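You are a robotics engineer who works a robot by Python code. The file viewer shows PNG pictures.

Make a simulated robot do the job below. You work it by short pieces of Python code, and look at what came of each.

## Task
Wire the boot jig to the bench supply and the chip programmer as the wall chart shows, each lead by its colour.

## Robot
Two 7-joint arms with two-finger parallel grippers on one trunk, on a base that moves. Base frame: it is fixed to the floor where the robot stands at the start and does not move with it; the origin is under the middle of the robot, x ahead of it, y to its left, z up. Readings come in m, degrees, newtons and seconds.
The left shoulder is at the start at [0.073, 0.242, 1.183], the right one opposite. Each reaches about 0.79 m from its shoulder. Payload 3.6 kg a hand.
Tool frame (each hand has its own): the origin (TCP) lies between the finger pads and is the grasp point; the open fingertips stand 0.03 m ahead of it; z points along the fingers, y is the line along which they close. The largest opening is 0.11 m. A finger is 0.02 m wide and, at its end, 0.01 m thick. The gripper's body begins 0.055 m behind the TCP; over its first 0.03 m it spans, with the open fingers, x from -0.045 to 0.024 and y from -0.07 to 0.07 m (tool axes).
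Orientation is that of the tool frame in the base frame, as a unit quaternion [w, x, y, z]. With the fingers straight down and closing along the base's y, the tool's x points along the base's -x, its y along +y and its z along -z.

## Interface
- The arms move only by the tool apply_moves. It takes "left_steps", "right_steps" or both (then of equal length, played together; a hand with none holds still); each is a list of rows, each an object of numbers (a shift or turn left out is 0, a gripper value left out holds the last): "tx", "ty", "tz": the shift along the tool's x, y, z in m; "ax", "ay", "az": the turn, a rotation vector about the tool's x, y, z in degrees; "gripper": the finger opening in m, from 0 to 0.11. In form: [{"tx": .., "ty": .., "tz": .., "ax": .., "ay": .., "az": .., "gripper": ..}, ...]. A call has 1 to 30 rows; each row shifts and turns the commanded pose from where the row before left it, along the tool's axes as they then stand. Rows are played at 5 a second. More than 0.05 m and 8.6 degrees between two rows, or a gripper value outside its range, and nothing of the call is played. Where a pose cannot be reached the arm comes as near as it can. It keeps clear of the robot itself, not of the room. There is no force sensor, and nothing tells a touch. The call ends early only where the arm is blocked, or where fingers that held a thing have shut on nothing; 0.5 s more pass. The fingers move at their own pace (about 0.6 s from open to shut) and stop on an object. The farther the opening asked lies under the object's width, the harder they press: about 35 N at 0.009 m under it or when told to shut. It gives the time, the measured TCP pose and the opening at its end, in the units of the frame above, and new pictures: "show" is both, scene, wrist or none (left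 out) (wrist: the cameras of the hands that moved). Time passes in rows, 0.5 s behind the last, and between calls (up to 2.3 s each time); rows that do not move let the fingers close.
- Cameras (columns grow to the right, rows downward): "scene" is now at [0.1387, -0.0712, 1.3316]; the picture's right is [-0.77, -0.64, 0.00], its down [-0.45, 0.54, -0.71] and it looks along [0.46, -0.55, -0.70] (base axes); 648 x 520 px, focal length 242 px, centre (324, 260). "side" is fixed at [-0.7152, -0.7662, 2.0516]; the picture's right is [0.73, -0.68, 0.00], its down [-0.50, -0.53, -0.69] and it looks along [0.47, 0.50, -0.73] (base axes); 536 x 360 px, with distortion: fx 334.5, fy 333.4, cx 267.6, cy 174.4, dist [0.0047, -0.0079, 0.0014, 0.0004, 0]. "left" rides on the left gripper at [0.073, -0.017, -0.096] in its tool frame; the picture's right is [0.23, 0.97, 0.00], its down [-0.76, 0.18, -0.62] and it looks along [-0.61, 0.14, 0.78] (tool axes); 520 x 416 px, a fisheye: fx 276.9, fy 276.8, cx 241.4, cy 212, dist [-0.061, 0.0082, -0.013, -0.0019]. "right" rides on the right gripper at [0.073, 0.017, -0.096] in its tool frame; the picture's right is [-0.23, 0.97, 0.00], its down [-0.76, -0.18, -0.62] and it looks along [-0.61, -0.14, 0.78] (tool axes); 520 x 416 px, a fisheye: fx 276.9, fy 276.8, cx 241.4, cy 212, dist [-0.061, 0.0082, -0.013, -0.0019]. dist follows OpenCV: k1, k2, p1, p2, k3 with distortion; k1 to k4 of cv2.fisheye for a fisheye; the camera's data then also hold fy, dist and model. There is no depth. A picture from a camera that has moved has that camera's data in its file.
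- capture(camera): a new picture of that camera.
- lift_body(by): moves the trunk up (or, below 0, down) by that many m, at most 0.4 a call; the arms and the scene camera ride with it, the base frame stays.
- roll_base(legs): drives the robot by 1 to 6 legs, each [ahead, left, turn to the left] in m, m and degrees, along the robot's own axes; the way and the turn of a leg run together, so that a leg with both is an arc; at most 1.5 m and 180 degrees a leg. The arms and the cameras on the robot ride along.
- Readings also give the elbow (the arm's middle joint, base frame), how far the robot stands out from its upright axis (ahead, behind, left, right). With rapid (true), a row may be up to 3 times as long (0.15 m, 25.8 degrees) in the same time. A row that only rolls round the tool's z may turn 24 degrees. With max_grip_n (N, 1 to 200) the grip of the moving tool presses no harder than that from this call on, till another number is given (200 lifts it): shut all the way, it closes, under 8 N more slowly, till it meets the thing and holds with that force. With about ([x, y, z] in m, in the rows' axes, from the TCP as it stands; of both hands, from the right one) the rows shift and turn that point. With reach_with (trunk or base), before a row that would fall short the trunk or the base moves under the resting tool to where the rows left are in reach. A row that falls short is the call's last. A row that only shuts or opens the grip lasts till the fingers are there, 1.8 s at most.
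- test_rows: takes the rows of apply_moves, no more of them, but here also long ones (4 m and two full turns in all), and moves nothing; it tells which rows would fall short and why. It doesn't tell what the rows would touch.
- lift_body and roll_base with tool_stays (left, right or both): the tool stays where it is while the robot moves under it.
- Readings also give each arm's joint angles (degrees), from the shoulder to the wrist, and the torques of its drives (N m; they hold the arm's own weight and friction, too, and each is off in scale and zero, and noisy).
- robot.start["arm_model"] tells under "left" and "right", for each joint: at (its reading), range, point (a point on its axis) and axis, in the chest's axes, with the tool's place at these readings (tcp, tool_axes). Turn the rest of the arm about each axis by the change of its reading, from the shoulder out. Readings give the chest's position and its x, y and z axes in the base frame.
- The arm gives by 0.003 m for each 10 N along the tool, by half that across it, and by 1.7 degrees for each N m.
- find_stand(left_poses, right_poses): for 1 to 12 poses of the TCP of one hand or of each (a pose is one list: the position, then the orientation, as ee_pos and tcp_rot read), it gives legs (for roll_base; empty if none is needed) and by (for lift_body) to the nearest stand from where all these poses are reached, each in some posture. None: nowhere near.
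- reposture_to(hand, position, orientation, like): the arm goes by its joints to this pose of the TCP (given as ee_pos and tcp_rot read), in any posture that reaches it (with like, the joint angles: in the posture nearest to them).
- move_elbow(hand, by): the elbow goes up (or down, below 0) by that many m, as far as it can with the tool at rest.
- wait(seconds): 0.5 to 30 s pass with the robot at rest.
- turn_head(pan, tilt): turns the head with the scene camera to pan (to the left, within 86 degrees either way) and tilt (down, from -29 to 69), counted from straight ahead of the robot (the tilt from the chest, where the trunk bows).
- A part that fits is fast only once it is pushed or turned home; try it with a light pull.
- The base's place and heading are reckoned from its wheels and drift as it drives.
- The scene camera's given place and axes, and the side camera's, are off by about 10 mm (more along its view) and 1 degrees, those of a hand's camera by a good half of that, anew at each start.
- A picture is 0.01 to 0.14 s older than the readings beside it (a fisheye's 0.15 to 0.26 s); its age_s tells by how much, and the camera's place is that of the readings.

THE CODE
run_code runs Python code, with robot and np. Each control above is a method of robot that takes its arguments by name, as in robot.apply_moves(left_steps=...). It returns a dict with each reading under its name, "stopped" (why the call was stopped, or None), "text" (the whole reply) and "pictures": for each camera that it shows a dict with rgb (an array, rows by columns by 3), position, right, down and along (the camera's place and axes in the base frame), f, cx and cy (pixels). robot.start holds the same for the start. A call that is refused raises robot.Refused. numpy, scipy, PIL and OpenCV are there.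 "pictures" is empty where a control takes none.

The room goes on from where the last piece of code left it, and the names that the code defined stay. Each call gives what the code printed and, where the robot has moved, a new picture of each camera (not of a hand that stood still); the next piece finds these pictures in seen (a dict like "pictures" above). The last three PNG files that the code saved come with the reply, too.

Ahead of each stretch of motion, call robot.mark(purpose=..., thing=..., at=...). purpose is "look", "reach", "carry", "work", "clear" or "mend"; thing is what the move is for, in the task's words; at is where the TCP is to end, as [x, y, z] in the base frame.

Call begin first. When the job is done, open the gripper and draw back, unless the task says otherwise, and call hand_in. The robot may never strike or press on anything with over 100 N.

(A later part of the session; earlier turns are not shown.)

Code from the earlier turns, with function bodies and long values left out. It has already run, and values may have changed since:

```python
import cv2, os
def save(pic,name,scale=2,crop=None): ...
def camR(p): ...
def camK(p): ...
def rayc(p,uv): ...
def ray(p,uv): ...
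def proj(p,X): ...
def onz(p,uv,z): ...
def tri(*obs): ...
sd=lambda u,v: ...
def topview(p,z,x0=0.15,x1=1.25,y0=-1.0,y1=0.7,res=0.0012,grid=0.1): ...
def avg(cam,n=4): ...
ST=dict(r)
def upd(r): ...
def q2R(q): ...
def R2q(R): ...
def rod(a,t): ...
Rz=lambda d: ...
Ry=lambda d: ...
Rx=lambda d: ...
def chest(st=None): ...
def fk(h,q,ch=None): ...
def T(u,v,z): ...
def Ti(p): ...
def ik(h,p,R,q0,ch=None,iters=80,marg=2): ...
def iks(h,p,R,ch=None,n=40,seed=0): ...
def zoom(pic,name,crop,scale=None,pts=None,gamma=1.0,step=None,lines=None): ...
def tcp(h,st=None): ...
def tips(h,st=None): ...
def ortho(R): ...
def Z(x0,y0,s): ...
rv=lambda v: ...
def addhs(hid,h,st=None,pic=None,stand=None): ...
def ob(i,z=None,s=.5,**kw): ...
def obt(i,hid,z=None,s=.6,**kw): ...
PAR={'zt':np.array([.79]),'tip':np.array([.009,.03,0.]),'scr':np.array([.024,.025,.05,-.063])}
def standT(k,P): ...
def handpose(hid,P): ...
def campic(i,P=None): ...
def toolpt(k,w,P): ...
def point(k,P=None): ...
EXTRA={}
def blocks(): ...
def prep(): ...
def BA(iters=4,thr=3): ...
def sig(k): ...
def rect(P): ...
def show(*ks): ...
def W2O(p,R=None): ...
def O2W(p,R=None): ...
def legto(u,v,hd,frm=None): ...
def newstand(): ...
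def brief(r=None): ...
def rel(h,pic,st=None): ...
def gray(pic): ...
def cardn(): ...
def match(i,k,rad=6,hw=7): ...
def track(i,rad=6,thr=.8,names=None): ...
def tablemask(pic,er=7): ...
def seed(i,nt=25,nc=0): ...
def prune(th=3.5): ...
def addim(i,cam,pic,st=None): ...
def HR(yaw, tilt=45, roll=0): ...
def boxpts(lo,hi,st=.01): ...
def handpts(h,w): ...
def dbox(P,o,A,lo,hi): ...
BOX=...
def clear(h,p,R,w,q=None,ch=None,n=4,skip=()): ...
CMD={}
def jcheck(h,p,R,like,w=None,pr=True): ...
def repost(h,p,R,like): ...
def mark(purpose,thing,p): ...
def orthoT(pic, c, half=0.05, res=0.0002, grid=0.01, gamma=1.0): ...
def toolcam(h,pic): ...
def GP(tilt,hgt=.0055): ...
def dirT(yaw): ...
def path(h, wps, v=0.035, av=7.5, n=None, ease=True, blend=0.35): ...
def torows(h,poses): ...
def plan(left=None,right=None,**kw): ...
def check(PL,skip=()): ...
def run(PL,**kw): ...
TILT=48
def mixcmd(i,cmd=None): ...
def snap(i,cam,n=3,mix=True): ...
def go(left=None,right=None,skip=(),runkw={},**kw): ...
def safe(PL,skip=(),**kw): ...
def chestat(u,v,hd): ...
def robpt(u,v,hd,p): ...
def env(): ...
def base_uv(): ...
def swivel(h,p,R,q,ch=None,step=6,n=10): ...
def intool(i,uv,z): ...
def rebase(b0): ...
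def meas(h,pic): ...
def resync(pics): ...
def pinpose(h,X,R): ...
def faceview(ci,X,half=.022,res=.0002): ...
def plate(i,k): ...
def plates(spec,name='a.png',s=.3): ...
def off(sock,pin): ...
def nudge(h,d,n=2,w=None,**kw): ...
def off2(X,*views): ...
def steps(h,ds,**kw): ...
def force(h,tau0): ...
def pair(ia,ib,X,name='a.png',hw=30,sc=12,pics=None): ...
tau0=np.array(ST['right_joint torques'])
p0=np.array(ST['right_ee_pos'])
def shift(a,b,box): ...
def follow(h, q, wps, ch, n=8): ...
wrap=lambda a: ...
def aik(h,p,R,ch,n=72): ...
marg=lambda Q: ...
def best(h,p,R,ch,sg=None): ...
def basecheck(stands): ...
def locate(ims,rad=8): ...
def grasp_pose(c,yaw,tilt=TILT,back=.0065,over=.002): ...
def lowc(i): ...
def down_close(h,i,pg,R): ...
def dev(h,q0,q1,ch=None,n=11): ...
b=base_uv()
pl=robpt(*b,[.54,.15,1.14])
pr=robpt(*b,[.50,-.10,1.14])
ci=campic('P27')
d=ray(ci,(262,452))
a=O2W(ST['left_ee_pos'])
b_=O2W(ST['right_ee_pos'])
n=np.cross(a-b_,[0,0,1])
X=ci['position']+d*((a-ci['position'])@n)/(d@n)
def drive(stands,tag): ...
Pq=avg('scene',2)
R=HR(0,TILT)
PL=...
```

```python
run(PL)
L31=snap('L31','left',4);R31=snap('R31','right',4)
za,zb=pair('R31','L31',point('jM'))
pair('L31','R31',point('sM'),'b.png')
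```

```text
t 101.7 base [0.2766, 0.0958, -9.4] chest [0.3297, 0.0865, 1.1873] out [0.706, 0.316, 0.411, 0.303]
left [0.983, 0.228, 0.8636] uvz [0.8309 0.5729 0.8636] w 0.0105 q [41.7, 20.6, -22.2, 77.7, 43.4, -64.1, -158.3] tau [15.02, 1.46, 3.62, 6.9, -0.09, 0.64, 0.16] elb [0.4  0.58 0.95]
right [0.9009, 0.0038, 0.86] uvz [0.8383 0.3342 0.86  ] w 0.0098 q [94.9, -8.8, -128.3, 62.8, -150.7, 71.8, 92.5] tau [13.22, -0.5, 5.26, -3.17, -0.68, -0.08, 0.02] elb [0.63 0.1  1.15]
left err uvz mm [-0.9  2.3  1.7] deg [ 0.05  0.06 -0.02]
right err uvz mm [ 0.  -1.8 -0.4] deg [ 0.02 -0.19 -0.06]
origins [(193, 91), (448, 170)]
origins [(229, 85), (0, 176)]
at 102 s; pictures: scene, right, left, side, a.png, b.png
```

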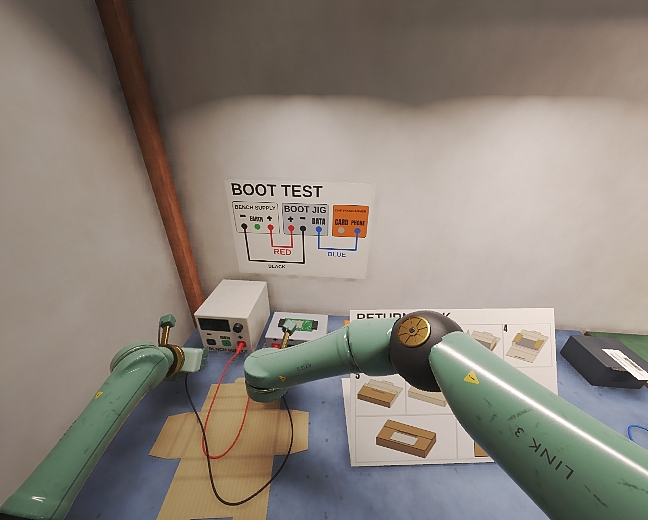

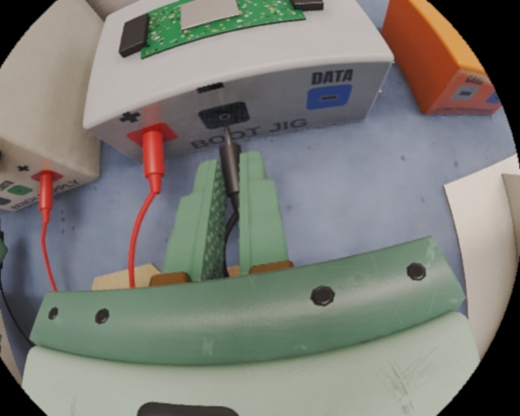

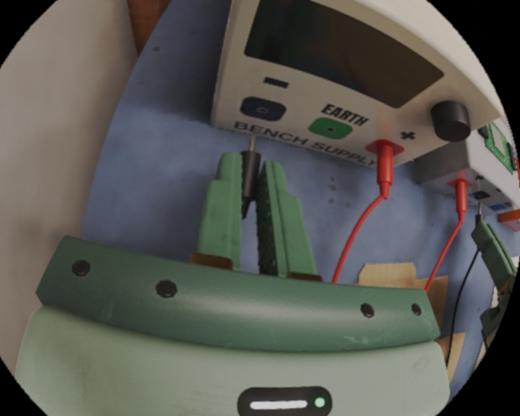

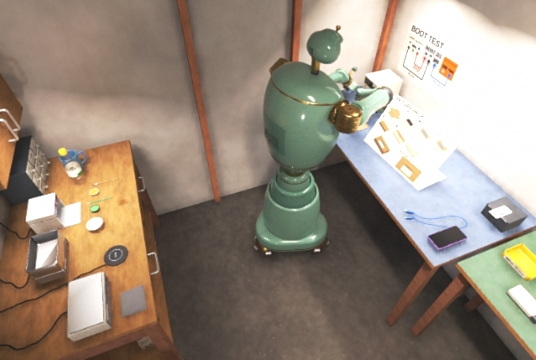

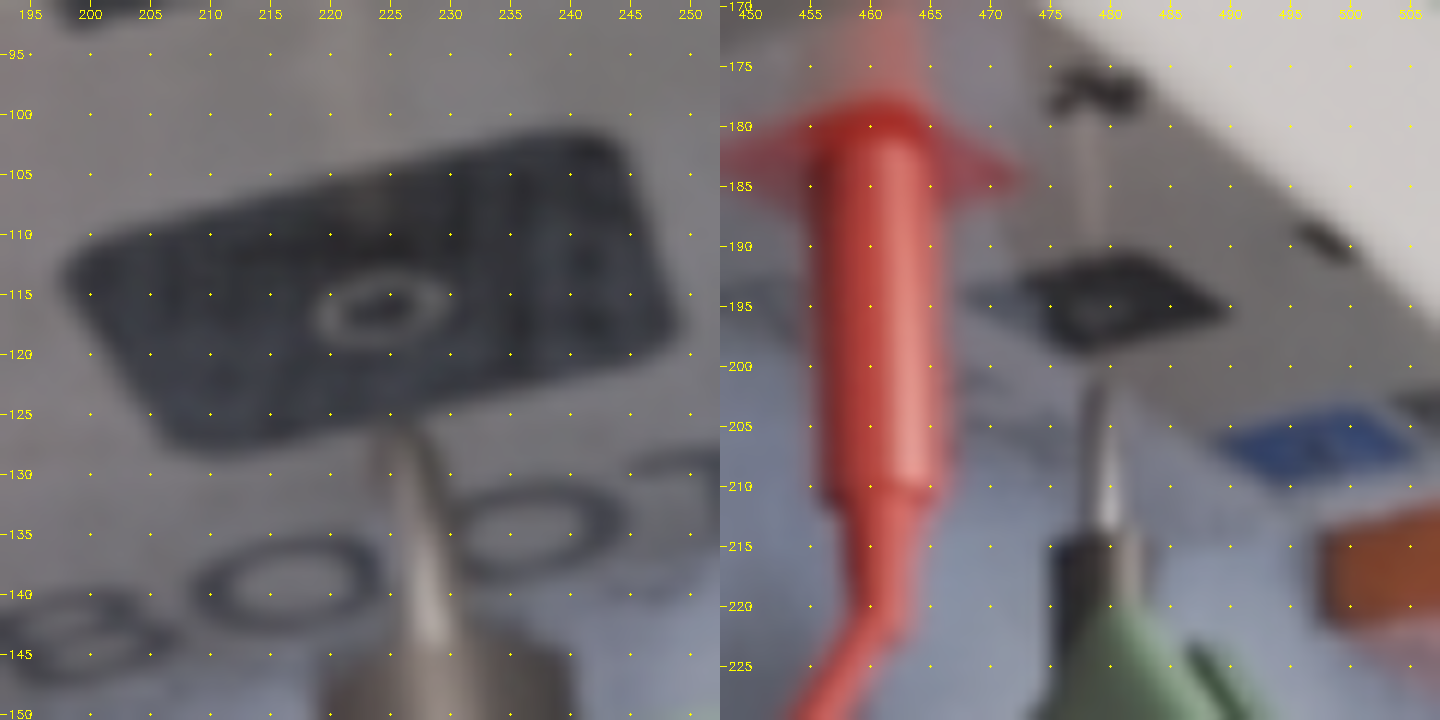

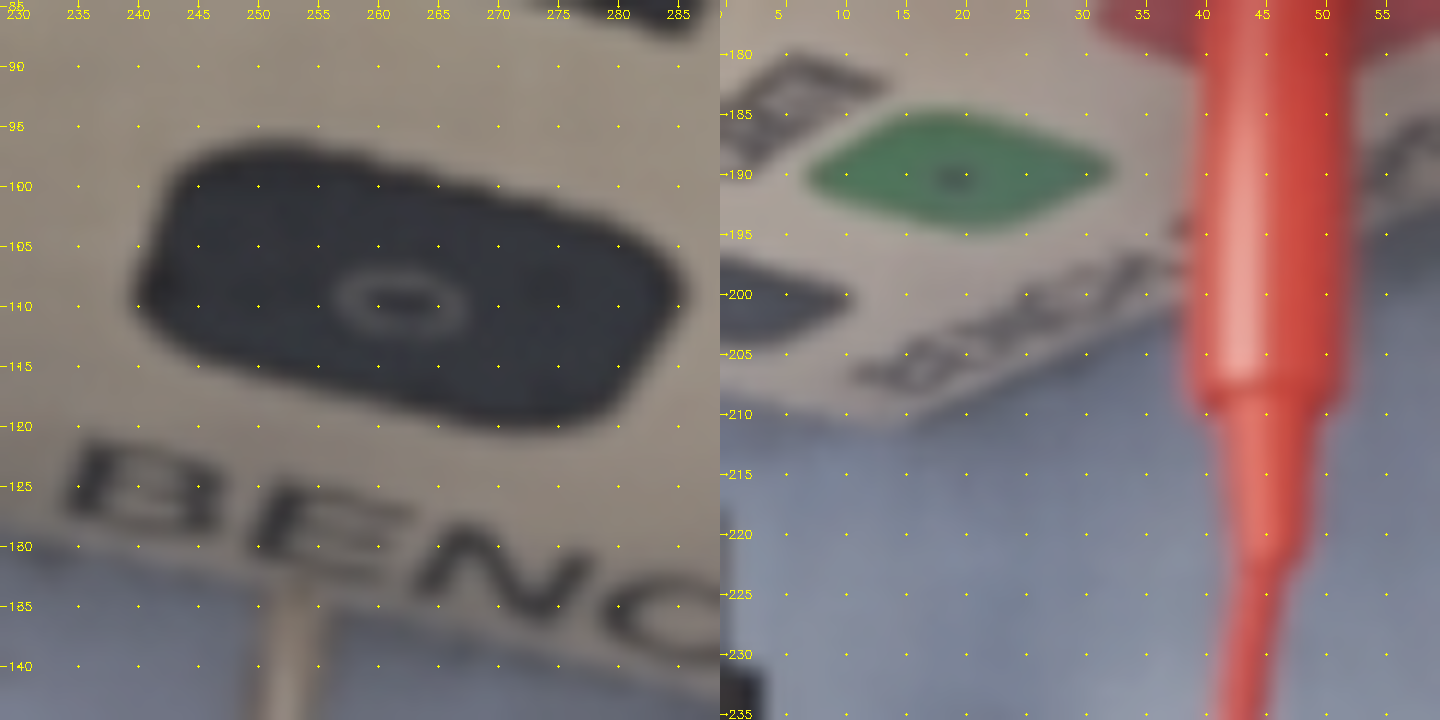

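```python
d=off2(point('jM'),('R31',(224.3,116.2),(226.2,126.0)),('L31',(478.7,195.1),(479.3,201.0)))
assert abs(d[1])<.004 and abs(d[2])<.004
steps('right',[((d[0]-.0015)/2,d[1],d[2]),((d[0]-.0015)/2,0,0)])
za,zb=pair('R31','L31',point('jM'),pics=[avg('right',3),avg('left',3)])
```

```text
socket - pin uvz mm [6.55 0.19 0.08] res px [ 0.05  0.21  0.21 -0.35] sd(.4px) [0.32 0.22 0.51]
t 102.6 base [0.2766, 0.0958, -9.4] chest [0.3297, 0.0865, 1.1872] out [0.706, 0.316, 0.411, 0.303]
left [0.9829, 0.228, 0.8637] uvz [0.8308 0.5729 0.8637] w 0.0105 q [41.7, 20.6, -22.2, 77.7, 43.4, -64.1, -158.3] tau [15.17, 2.76, 4.13, 6.18, 0.01, 0.63, 0.15] elb [0.4  0.58 0.95]
right [0.9068, 0.0041, 0.8609] uvz [0.8436 0.3367 0.8609] w 0.0098 q [94.6, -9.0, -127.9, 61.2, -150.1, 71.0, 91.3] tau [13.54, -0.94, 5.15, -3.21, -0.67, -0.04, 0.02] elb [0.63 0.11 1.15]
right err uvz mm [0.3 0.5 0.4] deg [ 0.02 -0.19 -0.06]
origins [(193, 91), (448, 170)]
at 103 s; pictures: scene, right, side, a.png
```

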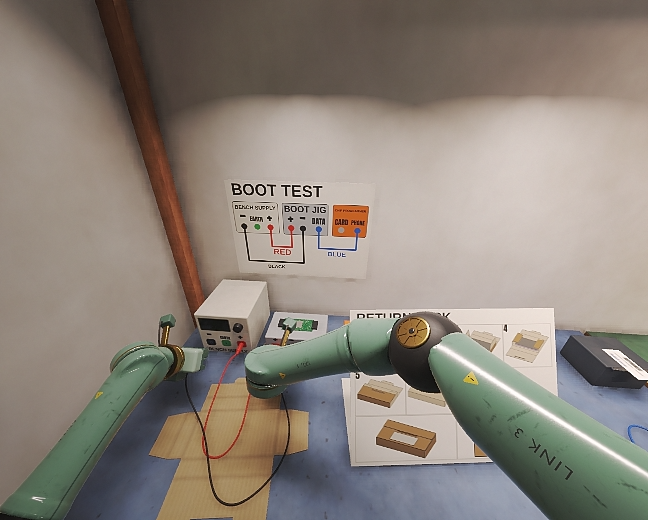

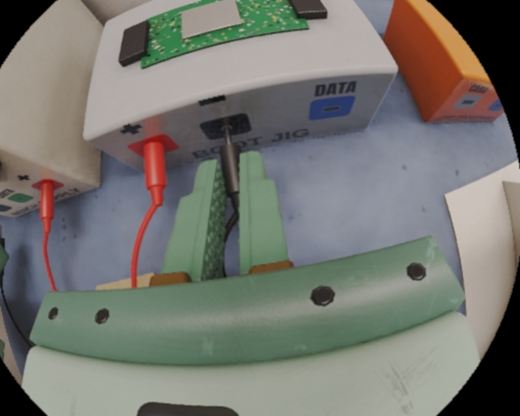

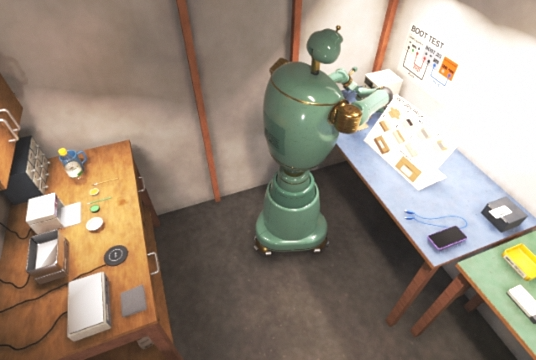

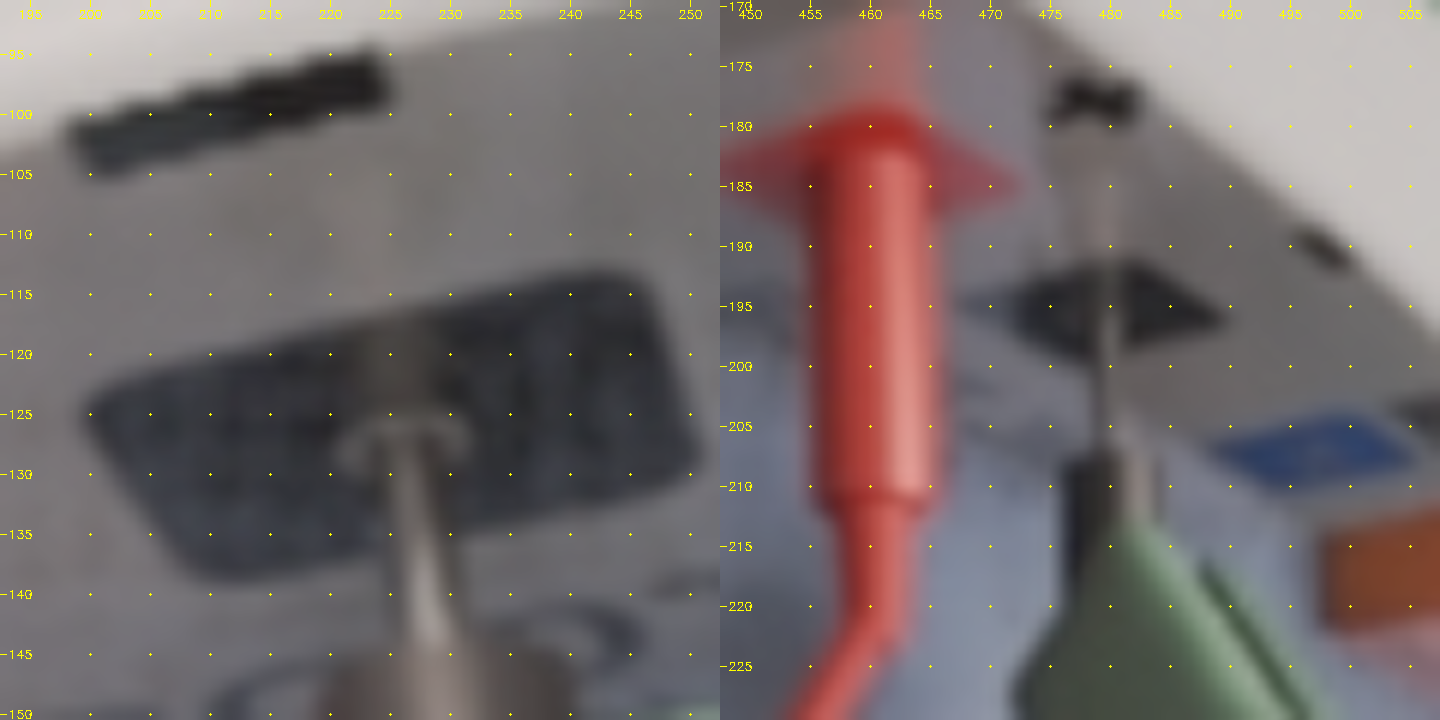

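```python
def insert(h,first,total,half=.007):
    global tau0,p0
    tau0=np.array(ST[h+'_joint torques']);p0=np.array(ST[h+'_ee_pos']);a=(half-first[0])/2
    steps(h,[first,(a,0,0),(a,0,0)]);force(h,tau0)
    adv=Ti(np.array(ST[h+'_ee_pos'])-p0)[0];print('advance',adv)
    if adv>half-.0038:
        n=int(np.ceil((total-half)/.003));steps(h,[((total-half)/n,0,0)]*n);force(h,tau0);print('advance',Ti(np.array(ST[h+'_ee_pos'])-p0)[0])
insert('right',(.0003,0,-.0012),.020)
A0=avg('right',3)
za,zb=pair('R31','L31',point('jM')+T(-.012,0,0),pics=[A0,avg('left',3)])
```

```text
t 103.6 base [0.2765, 0.0958, -9.4] chest [0.3294, 0.0866, 1.1873] out [0.707, 0.316, 0.411, 0.303]
left [0.9832, 0.228, 0.8641] uvz [0.8311 0.573  0.8641] w 0.0105 q [41.8, 20.5, -22.3, 77.6, 43.5, -64.1, -158.3] tau [15.49, 2.48, 3.74, 6.29, -0.02, 0.67, 0.18] elb [0.4  0.58 0.95]
right [0.9137, -0.0008, 0.8598] uvz [0.8519 0.3347 0.8598] w 0.0098 q [93.7, -9.1, -127.6, 58.8, -149.6, 69.6, 90.1] tau [13.4, 0.33, 4.34, -5.28, -0.87, -0.19, 0.02] elb [0.63 0.1  1.14]
right err uvz mm [ 1.6 -1.5  0.5] deg [ 0.12 -0.21 -0.01]
force by hand, uvz N [ 7.8  2.4 -4.6]
advance 0.008243282238553935
t 104.9 base [0.2765, 0.0958, -9.4] chest [0.3287, 0.0876, 1.1872] out [0.706, 0.316, 0.411, 0.303]
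left [0.9821, 0.2285, 0.8636] uvz [0.8299 0.573  0.8636] w 0.0105 q [41.8, 20.5, -22.3, 77.6, 43.5, -64.1, -158.3] tau [14.91, 2.31, 3.46, 6.48, 0.0, 0.68, 0.19] elb [0.4  0.58 0.95]
right [0.9192, -0.0034, 0.8615] uvz [0.8579 0.3344 0.8615] w 0.0098 q [93.0, -9.2, -126.8, 56.1, -148.0, 68.1, 87.8] tau [16.42, 2.55, 4.04, -9.64, -2.01, -0.48, -0.02] elb [0.63 0.1  1.14]
right err uvz mm [-5.3 -1.9  2.2] deg [ 0.19 -0.82 -0.15]
force by hand, uvz N [20.4  6.  -6.5]
advance 0.014318521704451206
origins [(195, 109), (448, 182)]
at 105 s; pictures: scene, right, side, a.png
```

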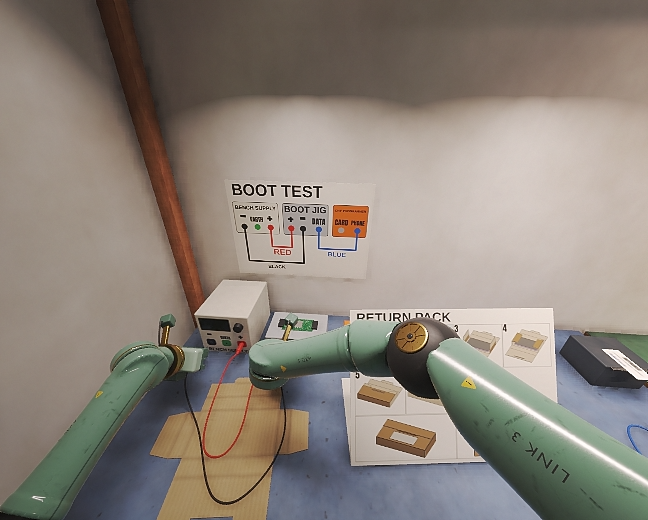

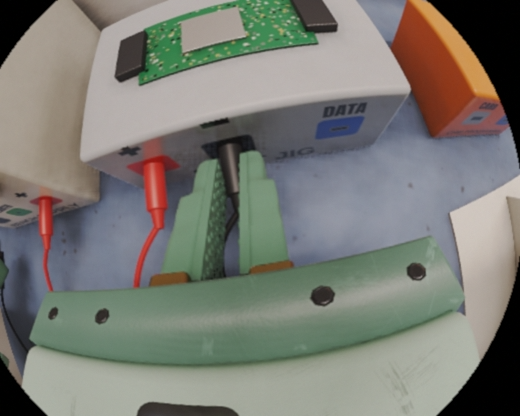

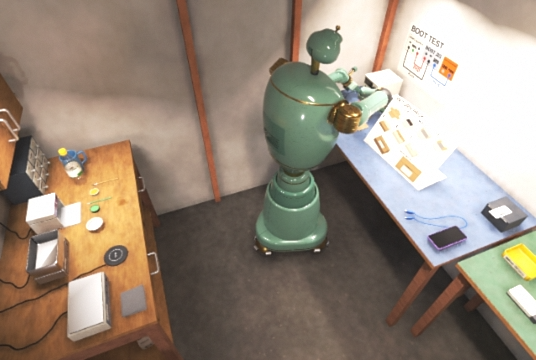

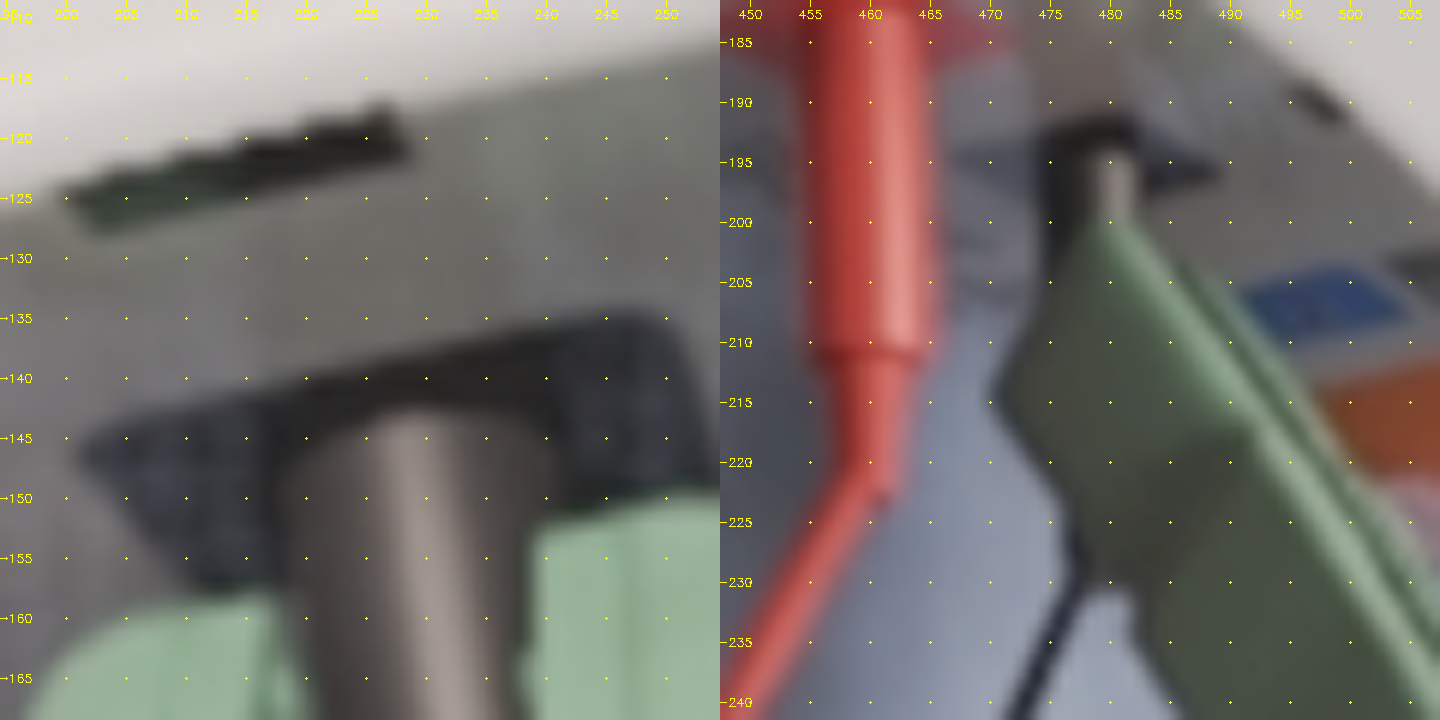

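```python
steps('right',[(-.0035,-.0005,.0005),(-.0035,0,0)]);force('right',tau0)
A2=avg('right',3);print('face shift px',shift(A0,A2,(196,114,255,140)))
za,zb=pair('R31','L31',point('jM')+T(-.012,0,0),pics=[A2,avg('left',3)],sc=8)
```

```text
t 105.6 base [0.2768, 0.0958, -9.4] chest [0.331, 0.087, 1.1867] out [0.707, 0.316, 0.411, 0.302]
left [0.9838, 0.2276, 0.8619] uvz [0.8318 0.5728 0.8619] w 0.0105 q [41.8, 20.5, -22.2, 77.6, 43.5, -64.1, -158.3] tau [15.01, 2.46, 3.72, 6.7, -0.04, 0.67, 0.25] elb [0.4  0.57 0.95]
right [0.9189, -0.0035, 0.862] uvz [0.8577 0.3342 0.862 ] w 0.0098 q [93.4, -8.9, -127.1, 57.5, -149.1, 68.7, 89.0] tau [13.4, -0.32, 4.2, -4.71, -0.6, 0.5, 0.04] elb [0.63 0.1  1.14]
right err uvz mm [ 1.4 -1.6  2.2] deg [ 0.4  -0.38 -0.16]
force by hand, uvz N [ 3.  -0.1 -1.7]
face shift px (array([-0.52,  0.97]), 1.0)
origins [(195, 109), (448, 182)]
at 106 s; pictures: scene, side, a.png
```

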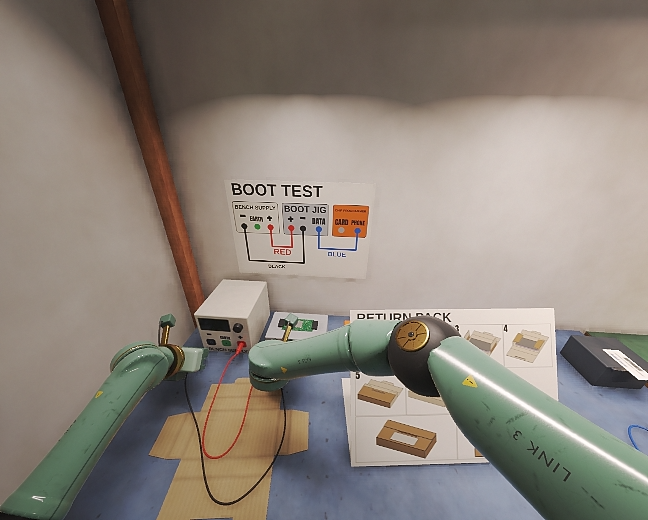

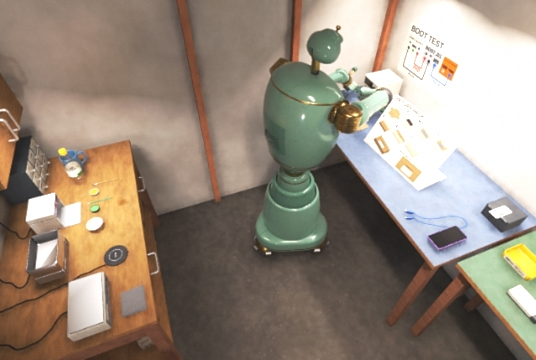

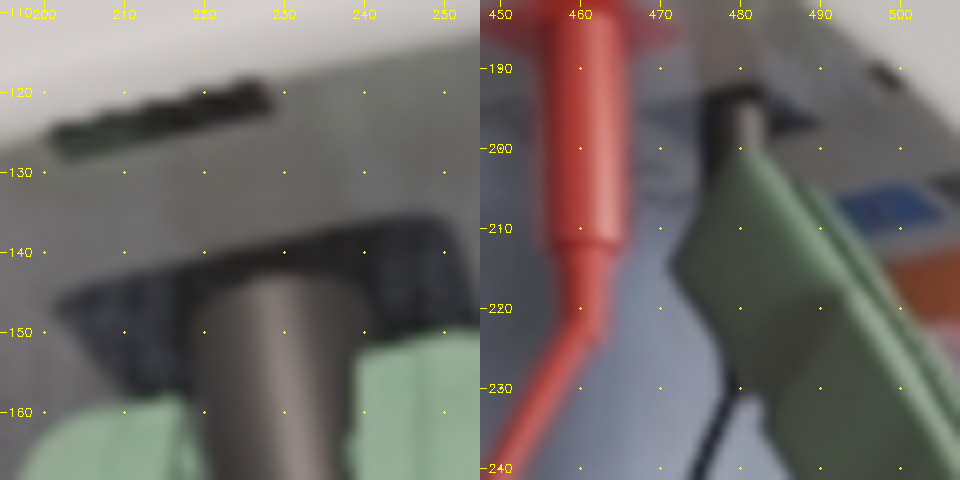

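```python
steps('right',[(-.0015,0,0)]);force('right',tau0)
A3=avg('right',3);sh=shift(A2,A3,(196,114,255,140));print('face shift px',sh)
assert sh[0][1]>-1.0
# left pin offset from the present pictures
plates({'L31':'sM sE','R31':'sE jD'},'c.png');ob('R31',None,.3,jM=(224.3,116.2));ob('L31',None,.4,jM=(478.7,195.1));obt('L31','L31',None,.3,pinC=(253.2,133.0))
EXTRA['pinC']=(['t_pinC'],lambda P,m=PAR['t_pinC'].copy():(P['t_pinC']-m)/.0007)
locate(['L31','R31'],6);d=off('sM','@L31:pinC')
p,R=O2W(*CMD['right']);pw=T(.795,.345,.905)
mark('clear','black lead',pw)
PL=plan(right=[(p+T(-.02,0,.025),R),(pw,HR(25,TILT))],v=.02)
PL['right']=[(*CMD['right'],.026)]+PL['right']
safe(PL)
mark('work','black lead into the bench supply',pinpose('left',point('sM')+T(.014,0,0),R)[0])
steps('left',[((d[0]-.005)/2,d[1],d[2]),((d[0]-.005)/2,0,0)])
L32=snap('L32','left',4);R32=snap('R32','right',4)
za,zb=pair('L32','R32',point('sM'))
```

```text
t 106.1 base [0.2767, 0.0958, -9.4] chest [0.3313, 0.0869, 1.1867] out [0.707, 0.316, 0.411, 0.302]
left [0.984, 0.2276, 0.8616] uvz [0.832  0.5729 0.8616] w 0.0105 q [41.8, 20.5, -22.2, 77.6, 43.5, -64.1, -158.3] tau [14.92, 2.59, 4.18, 6.04, 0.0, 0.68, 0.1] elb [0.4  0.57 0.95]
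right [0.9188, -0.0035, 0.8619] uvz [0.8576 0.3341 0.8619] w 0.0098 q [93.5, -8.9, -127.2, 57.7, -149.4, 68.7, 89.3] tau [13.54, -0.05, 4.22, -3.16, -0.34, 0.88, 0.03] elb [0.63 0.1  1.14]
right err uvz mm [ 2.8 -1.6  2.1] deg [ 0.33 -0.11 -0.16]
force by hand, uvz N [-3.3 -4.1  2.2]
face shift px (array([-0.4 , -0.16]), 1.0)
L31 sM [262.  109.3] [-1.2  1.8 25.6 23.2]
L31 sE [330.  128.8] [-1.   1.9 25.6 23.2]
R31 sE [ 19.3 190. ] [-0.9 -0.3 25.  23.2]
R31 jD [328.3  97. ] [-1.1 -0.2 26.  23.6]
L31 tracked 4 median shift [ 2.1731 -0.4598]
R31 tracked 8 median shift [1.0564 0.0024]
chi2 1571.2 obs 1103 zt 0.7988 +- 0.0006
pruned 3
L31 tracked 2 median shift [ 0.1752 -0.0166]
R31 tracked 8 median shift [ 0.128  -0.0337]
chi2 1185.2 obs 1101 zt 0.7987 +- 0.0006
pruned 1
chi2 1133.2 obs 1100 zt 0.7987 +- 0.0006
stand [ 0.0022 -0.0079 -0.0069] [ 0.225  0.187 12.502]
socket - pin, uvz mm [16.85 -2.78  0.88] sd [0.55 0.26 0.97]
right 7 rows; q [ 104.    2. -127.   88. -159.   61.   92.] err 0 [((0.01, 0), ('finger', 'jig')), ((0.015, 0), ('finger', 'redJ')), ((0.034, 0), ('finger', 'table')), ((0.06, 0), ('fore', 'card')), ((0.064, 0), ('body', 'table'))]
every row is in reach
t 108.9 base [0.2766, 0.0958, -9.4] chest [0.332, 0.0862, 1.1861] out [0.707, 0.316, 0.411, 0.309]
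left [0.9834, 0.2274, 0.862] uvz [0.8313 0.5729 0.862 ] w 0.0105 q [41.8, 20.6, -22.2, 78.0, 43.6, -64.5, -158.1] tau [14.72, 1.96, 3.82, 6.34, -0.04, 0.59, 0.19] elb [0.4  0.58 0.95]
right [0.8684, 0.0283, 0.9067] uvz [0.7988 0.3452 0.9067] w 0.0261 q [105.3, 1.5, -127.5, 87.3, -157.7, 60.4, 91.3] tau [12.34, -0.29, 6.94, -3.06, -0.51, -0.14, -0.03] elb [0.65 0.05 1.2 ]
right err uvz mm [3.8 0.3 1.7] deg [-0.25  0.04 -0.28]
t 109.6 base [0.2766, 0.0958, -9.4] chest [0.332, 0.0861, 1.1861] out [0.717, 0.316, 0.404, 0.309]
left [0.9925, 0.2208, 0.8635] uvz [0.8422 0.5701 0.8635] w 0.0105 q [43.9, 19.3, -22.9, 74.9, 43.1, -63.6, -158.7] tau [14.84, 1.96, 3.6, 6.93, -0.06, 0.68, 0.24] elb [0.41 0.57 0.96]
right [0.8683, 0.0285, 0.9067] uvz [0.7987 0.3454 0.9067] w 0.0261 q [105.3, 1.5, -127.5, 87.3, -157.7, 60.4, 91.4] tau [12.75, -0.26, 6.75, -2.94, -0.55, -0.07, -0.01] elb [0.65 0.05 1.2 ]
left err uvz mm [-1.3  1.9  0.7] deg [ 0.03 -0.04 -0.03]
origins [(223, 101), (49, 61)]
at 110 s; pictures: scene, right, left, side, c.png, a.png
```

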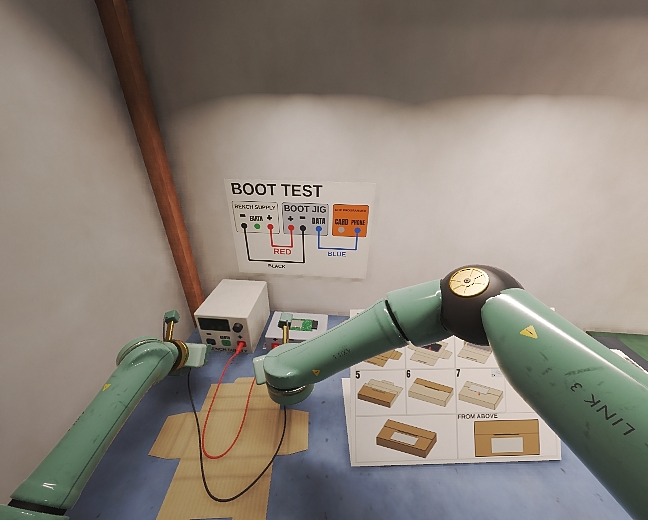

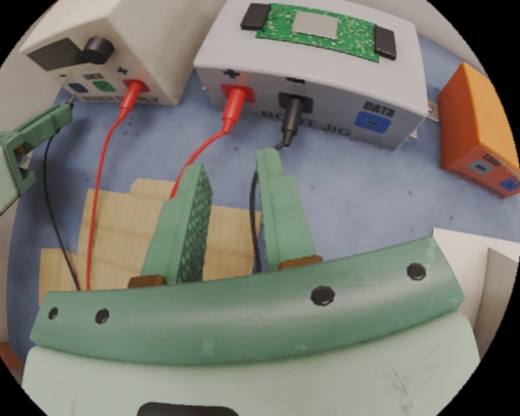

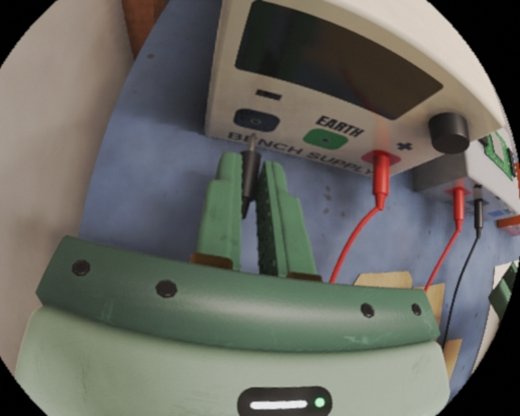

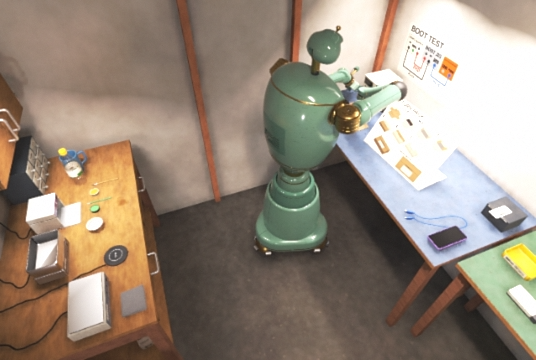

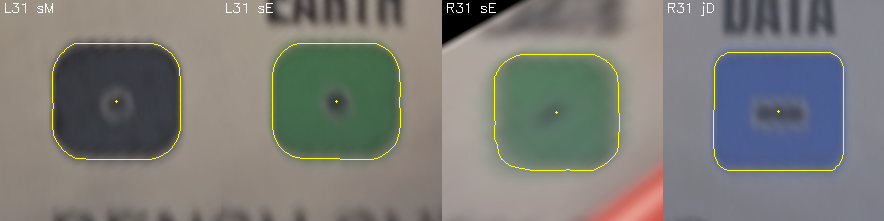

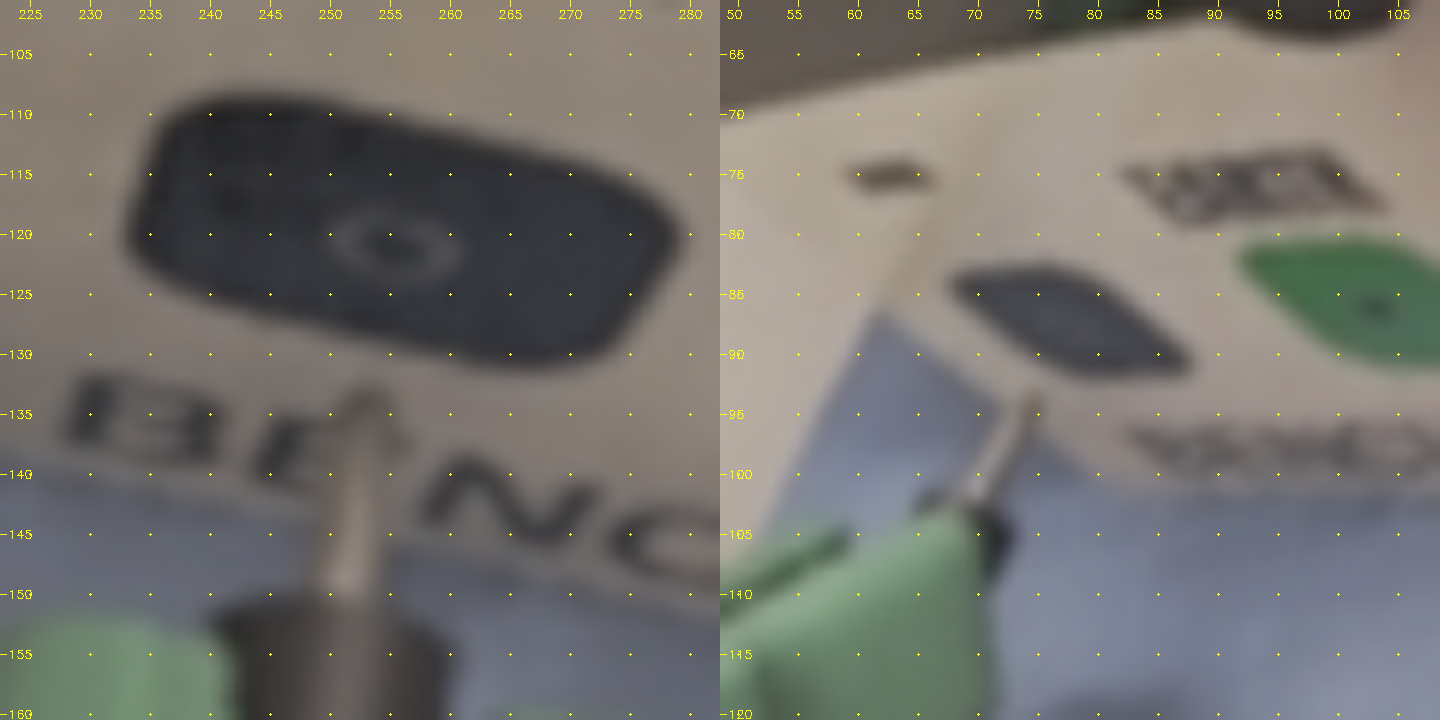

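```python
d=off2(point('sM'),('L32',(255.3,121.1),(252.8,133.0)),('R32',(77.5,87.3),(74.2,93.4)))
assert abs(d[1])<.004 and abs(d[2])<.004
steps('left',[((d[0]-.002)/2,d[1],d[2]),((d[0]-.002)/2,0,0)])
za,zb=pair('L32','R32',point('sM'),pics=[avg('left',3),avg('right',3)])
```

```text
socket - pin uvz mm [ 8.18 -0.26  0.05] res px [ 0.   -0.01 -0.    0.01] sd(.4px) [0.34 0.22 0.57]
t 110.5 base [0.2766, 0.0958, -9.4] chest [0.3303, 0.0857, 1.1848] out [0.724, 0.316, 0.411, 0.309]
left [0.9994, 0.2182, 0.8632] uvz [0.8495 0.5703 0.8632] w 0.0105 q [46.2, 20.6, -26.8, 72.2, 43.8, -61.0, -157.5] tau [15.85, 0.98, 3.9, 5.93, 0.0, 0.67, 0.16] elb [0.42 0.58 0.96]
right [0.8682, 0.0287, 0.9066] uvz [0.7985 0.3455 0.9066] w 0.0261 q [105.0, 1.5, -127.6, 87.1, -157.8, 60.3, 91.4] tau [13.15, 0.0, 6.83, -2.56, -0.54, -0.03, -0.02] elb [0.65 0.05 1.2 ]
left err uvz mm [-0.1  2.3  0.3] deg [ 0.09  0.07 -0.12]
origins [(223, 101), (49, 61)]
at 110 s; pictures: scene, left, side, a.png
```

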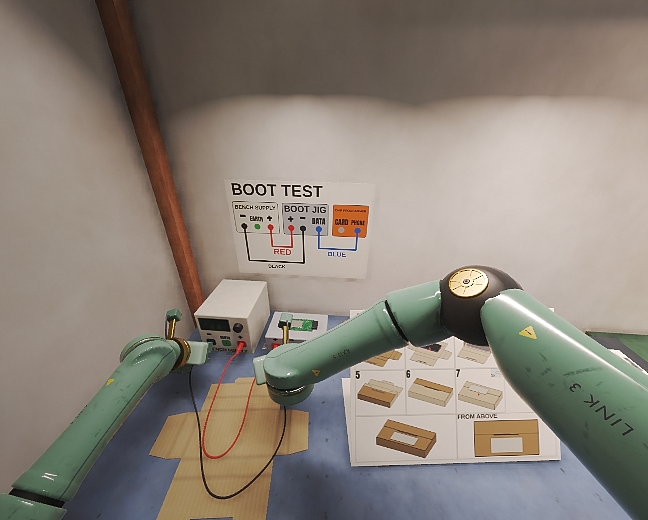

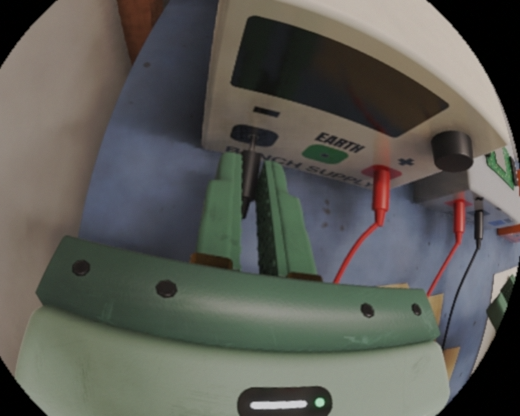

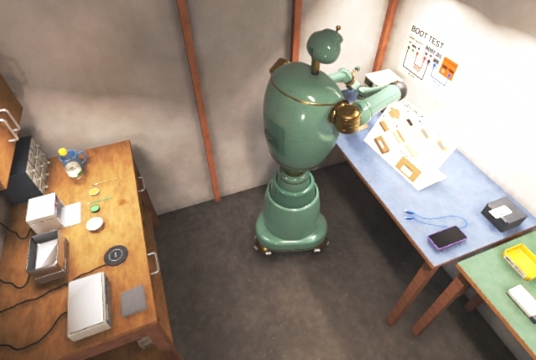

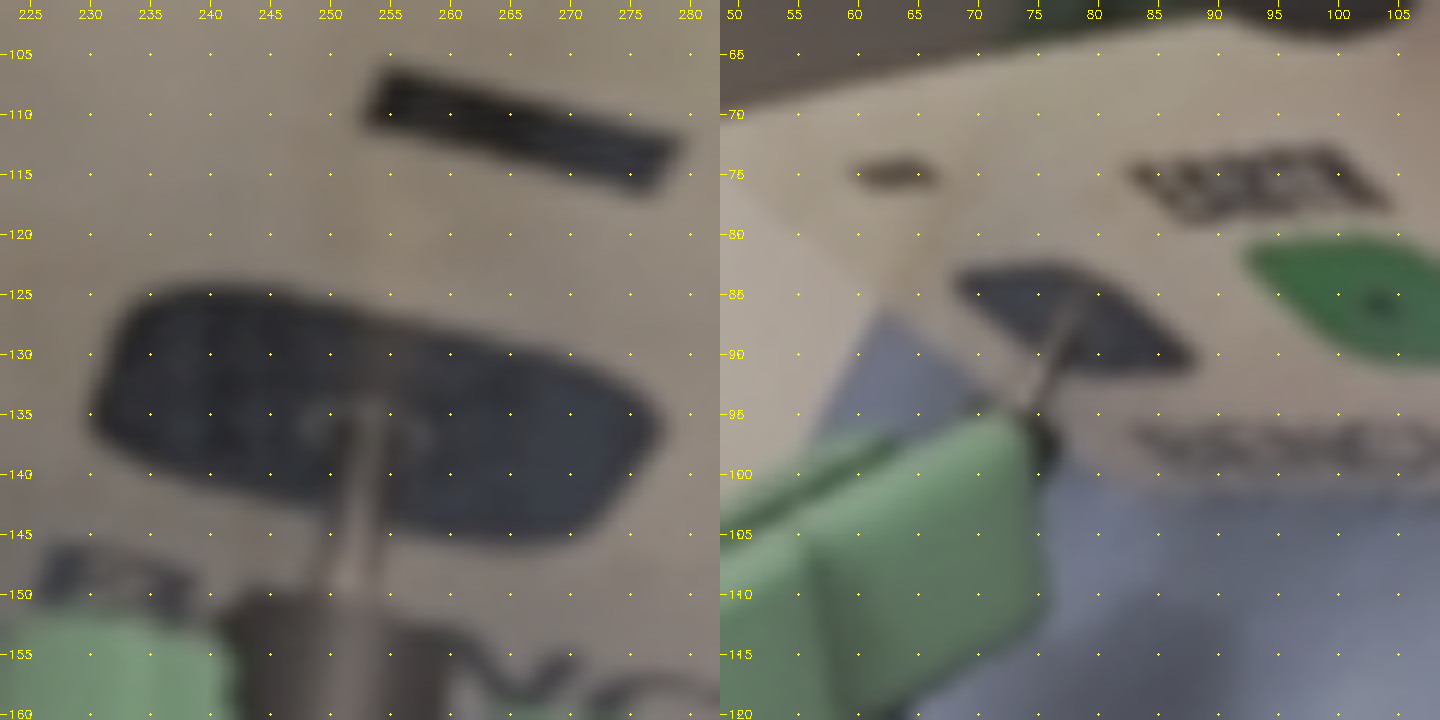

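```python
insert('left',(.002,0,0),.017)
A0=avg('left',3)
za,zb=pair('L32','R32',point('sM')+T(-.012,0,0),pics=[A0,avg('right',3)])
```

```text
t 111.3 base [0.2765, 0.0958, -9.4] chest [0.3294, 0.0858, 1.1874] out [0.73, 0.316, 0.408, 0.309]
left [1.0043, 0.2159, 0.8622] uvz [0.855  0.57   0.8622] w 0.0105 q [47.5, 20.0, -27.1, 69.9, 44.3, -60.3, -158.6] tau [18.52, 2.15, 3.88, 6.74, -0.09, 1.23, 0.14] elb [0.42 0.57 0.97]
right [0.8673, 0.0284, 0.9059] uvz [0.7978 0.3449 0.9059] w 0.0261 q [105.0, 1.5, -127.6, 87.1, -157.8, 60.3, 91.4] tau [12.56, 0.01, 6.76, -3.01, -0.56, -0.05, -0.01] elb [0.65 0.05 1.2 ]
left err uvz mm [-1.7  2.  -0.7] deg [-0.04 -0.15  0.06]
force by hand, uvz N [1.4 1.3 2.5]
advance 0.005406276787007057
t 112.3 base [0.2764, 0.0958, -9.3] chest [0.3289, 0.0864, 1.1861] out [0.735, 0.316, 0.404, 0.308]
left [1.0098, 0.2136, 0.8627] uvz [0.8609 0.5699 0.8627] w 0.0105 q [49.1, 19.2, -27.6, 67.3, 44.7, -60.0, -159.4] tau [23.35, 1.01, 5.61, 8.15, -0.31, 2.41, 0.22] elb [0.43 0.57 0.97]
right [0.8646, 0.0283, 0.9067] uvz [0.7953 0.3438 0.9067] w 0.0261 q [105.0, 1.5, -127.6, 87.1, -157.8, 60.3, 91.4] tau [12.74, 0.0, 6.76, -2.87, -0.56, -0.05, -0.01] elb [0.65 0.05 1.2 ]
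left err uvz mm [-5.7  1.9 -0.2] deg [-0.13 -0.56  0.1 ]
force by hand, uvz N [13.2  2.6  3.7]
advance 0.011367679405045626
origins [(220, 119), (44, 70)]
at 112 s; pictures: scene, left, side, a.png
```

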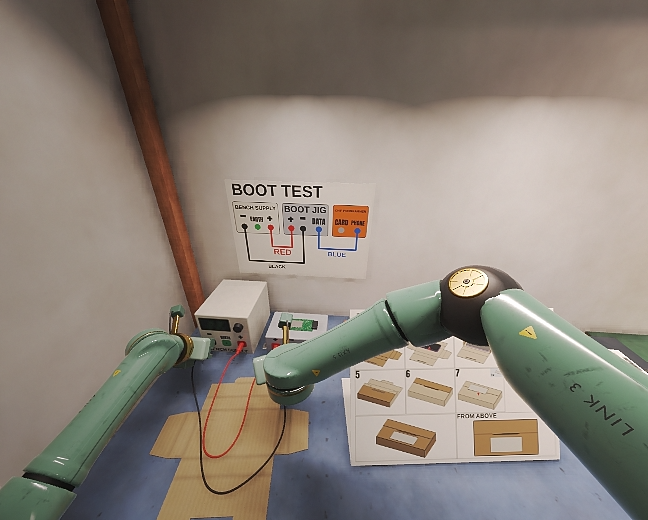

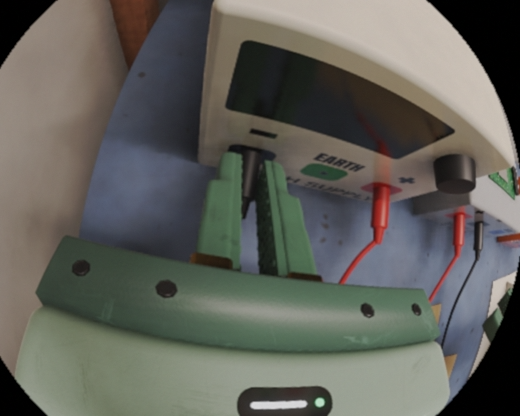

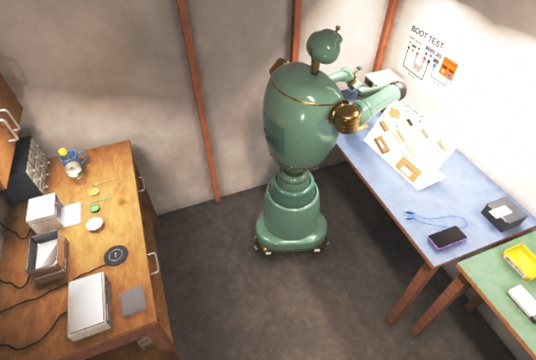

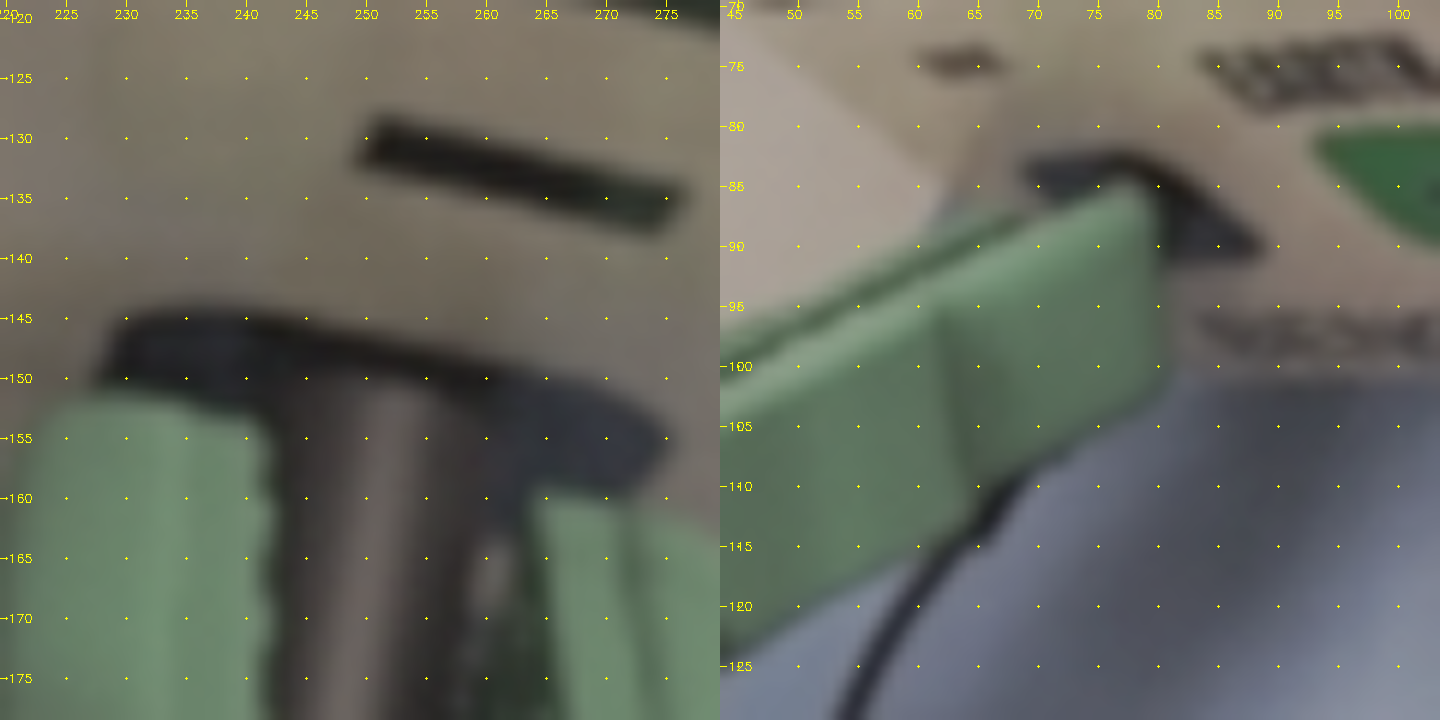

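```python
steps('left',[(-.0035,0,-.0005),(-.0035,0,0)]);force('left',tau0)
A2=avg('left',3);print('face shift px',shift(A0,A2,(226,124,280,148)))
R33=avg('right',8)
za,zb=pair('L32','R32',point('sM')+T(-.012,0,0),pics=[A2,R33],sc=8)
locate(['R32'],5);ci=campic('R32')
ims=[cv2.resize(faceview(campic(i),(point('pC')+point('pP'))/2,.055,.0002)[0][130:430],None,fx=1.5,fy=1.5) for i in('R32','R11','R30')]
save(np.vstack(ims),'b.png',1)
```

```text
t 113.1 base [0.2768, 0.0957, -9.4] chest [0.33, 0.0864, 1.1868] out [0.734, 0.316, 0.406, 0.309]
left [1.0093, 0.2152, 0.8624] uvz [0.8599 0.5712 0.8624] w 0.0105 q [48.1, 19.7, -27.5, 68.7, 43.7, -59.1, -158.8] tau [13.73, 1.07, 3.01, 6.04, 0.29, 0.27, 0.1] elb [0.43 0.57 0.97]
right [0.8678, 0.0282, 0.9054] uvz [0.7983 0.3449 0.9054] w 0.0261 q [104.9, 1.6, -127.6, 87.2, -158.0, 60.3, 91.5] tau [12.5, 0.33, 6.62, -2.67, -0.61, 0.01, 0.01] elb [0.65 0.05 1.2 ]
left err uvz mm [0.2 3.3 0. ] deg [0.18 0.3  0.06]
force by hand, uvz N [-8.3 -1.8  1.3]
face shift px (array([-0.18, -0.67]), 0.98)
origins [(220, 119), (44, 70)]
R32 tracked 9 median shift [-1.6348  1.772 ]
chi2 1169.9 obs 1109 zt 0.7989 +- 0.0006
pruned 0
R32 tracked 9 median shift [0.1013 0.1363]
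chi2 1168.2 obs 1109 zt 0.7989 +- 0.0006
pruned 0
chi2 1168.2 obs 1109 zt 0.7989 +- 0.0006
stand [ 0.0023 -0.0083 -0.0071] [ 0.225  0.187 12.495]
at 113 s; pictures: scene, side, a.png, b.png
```

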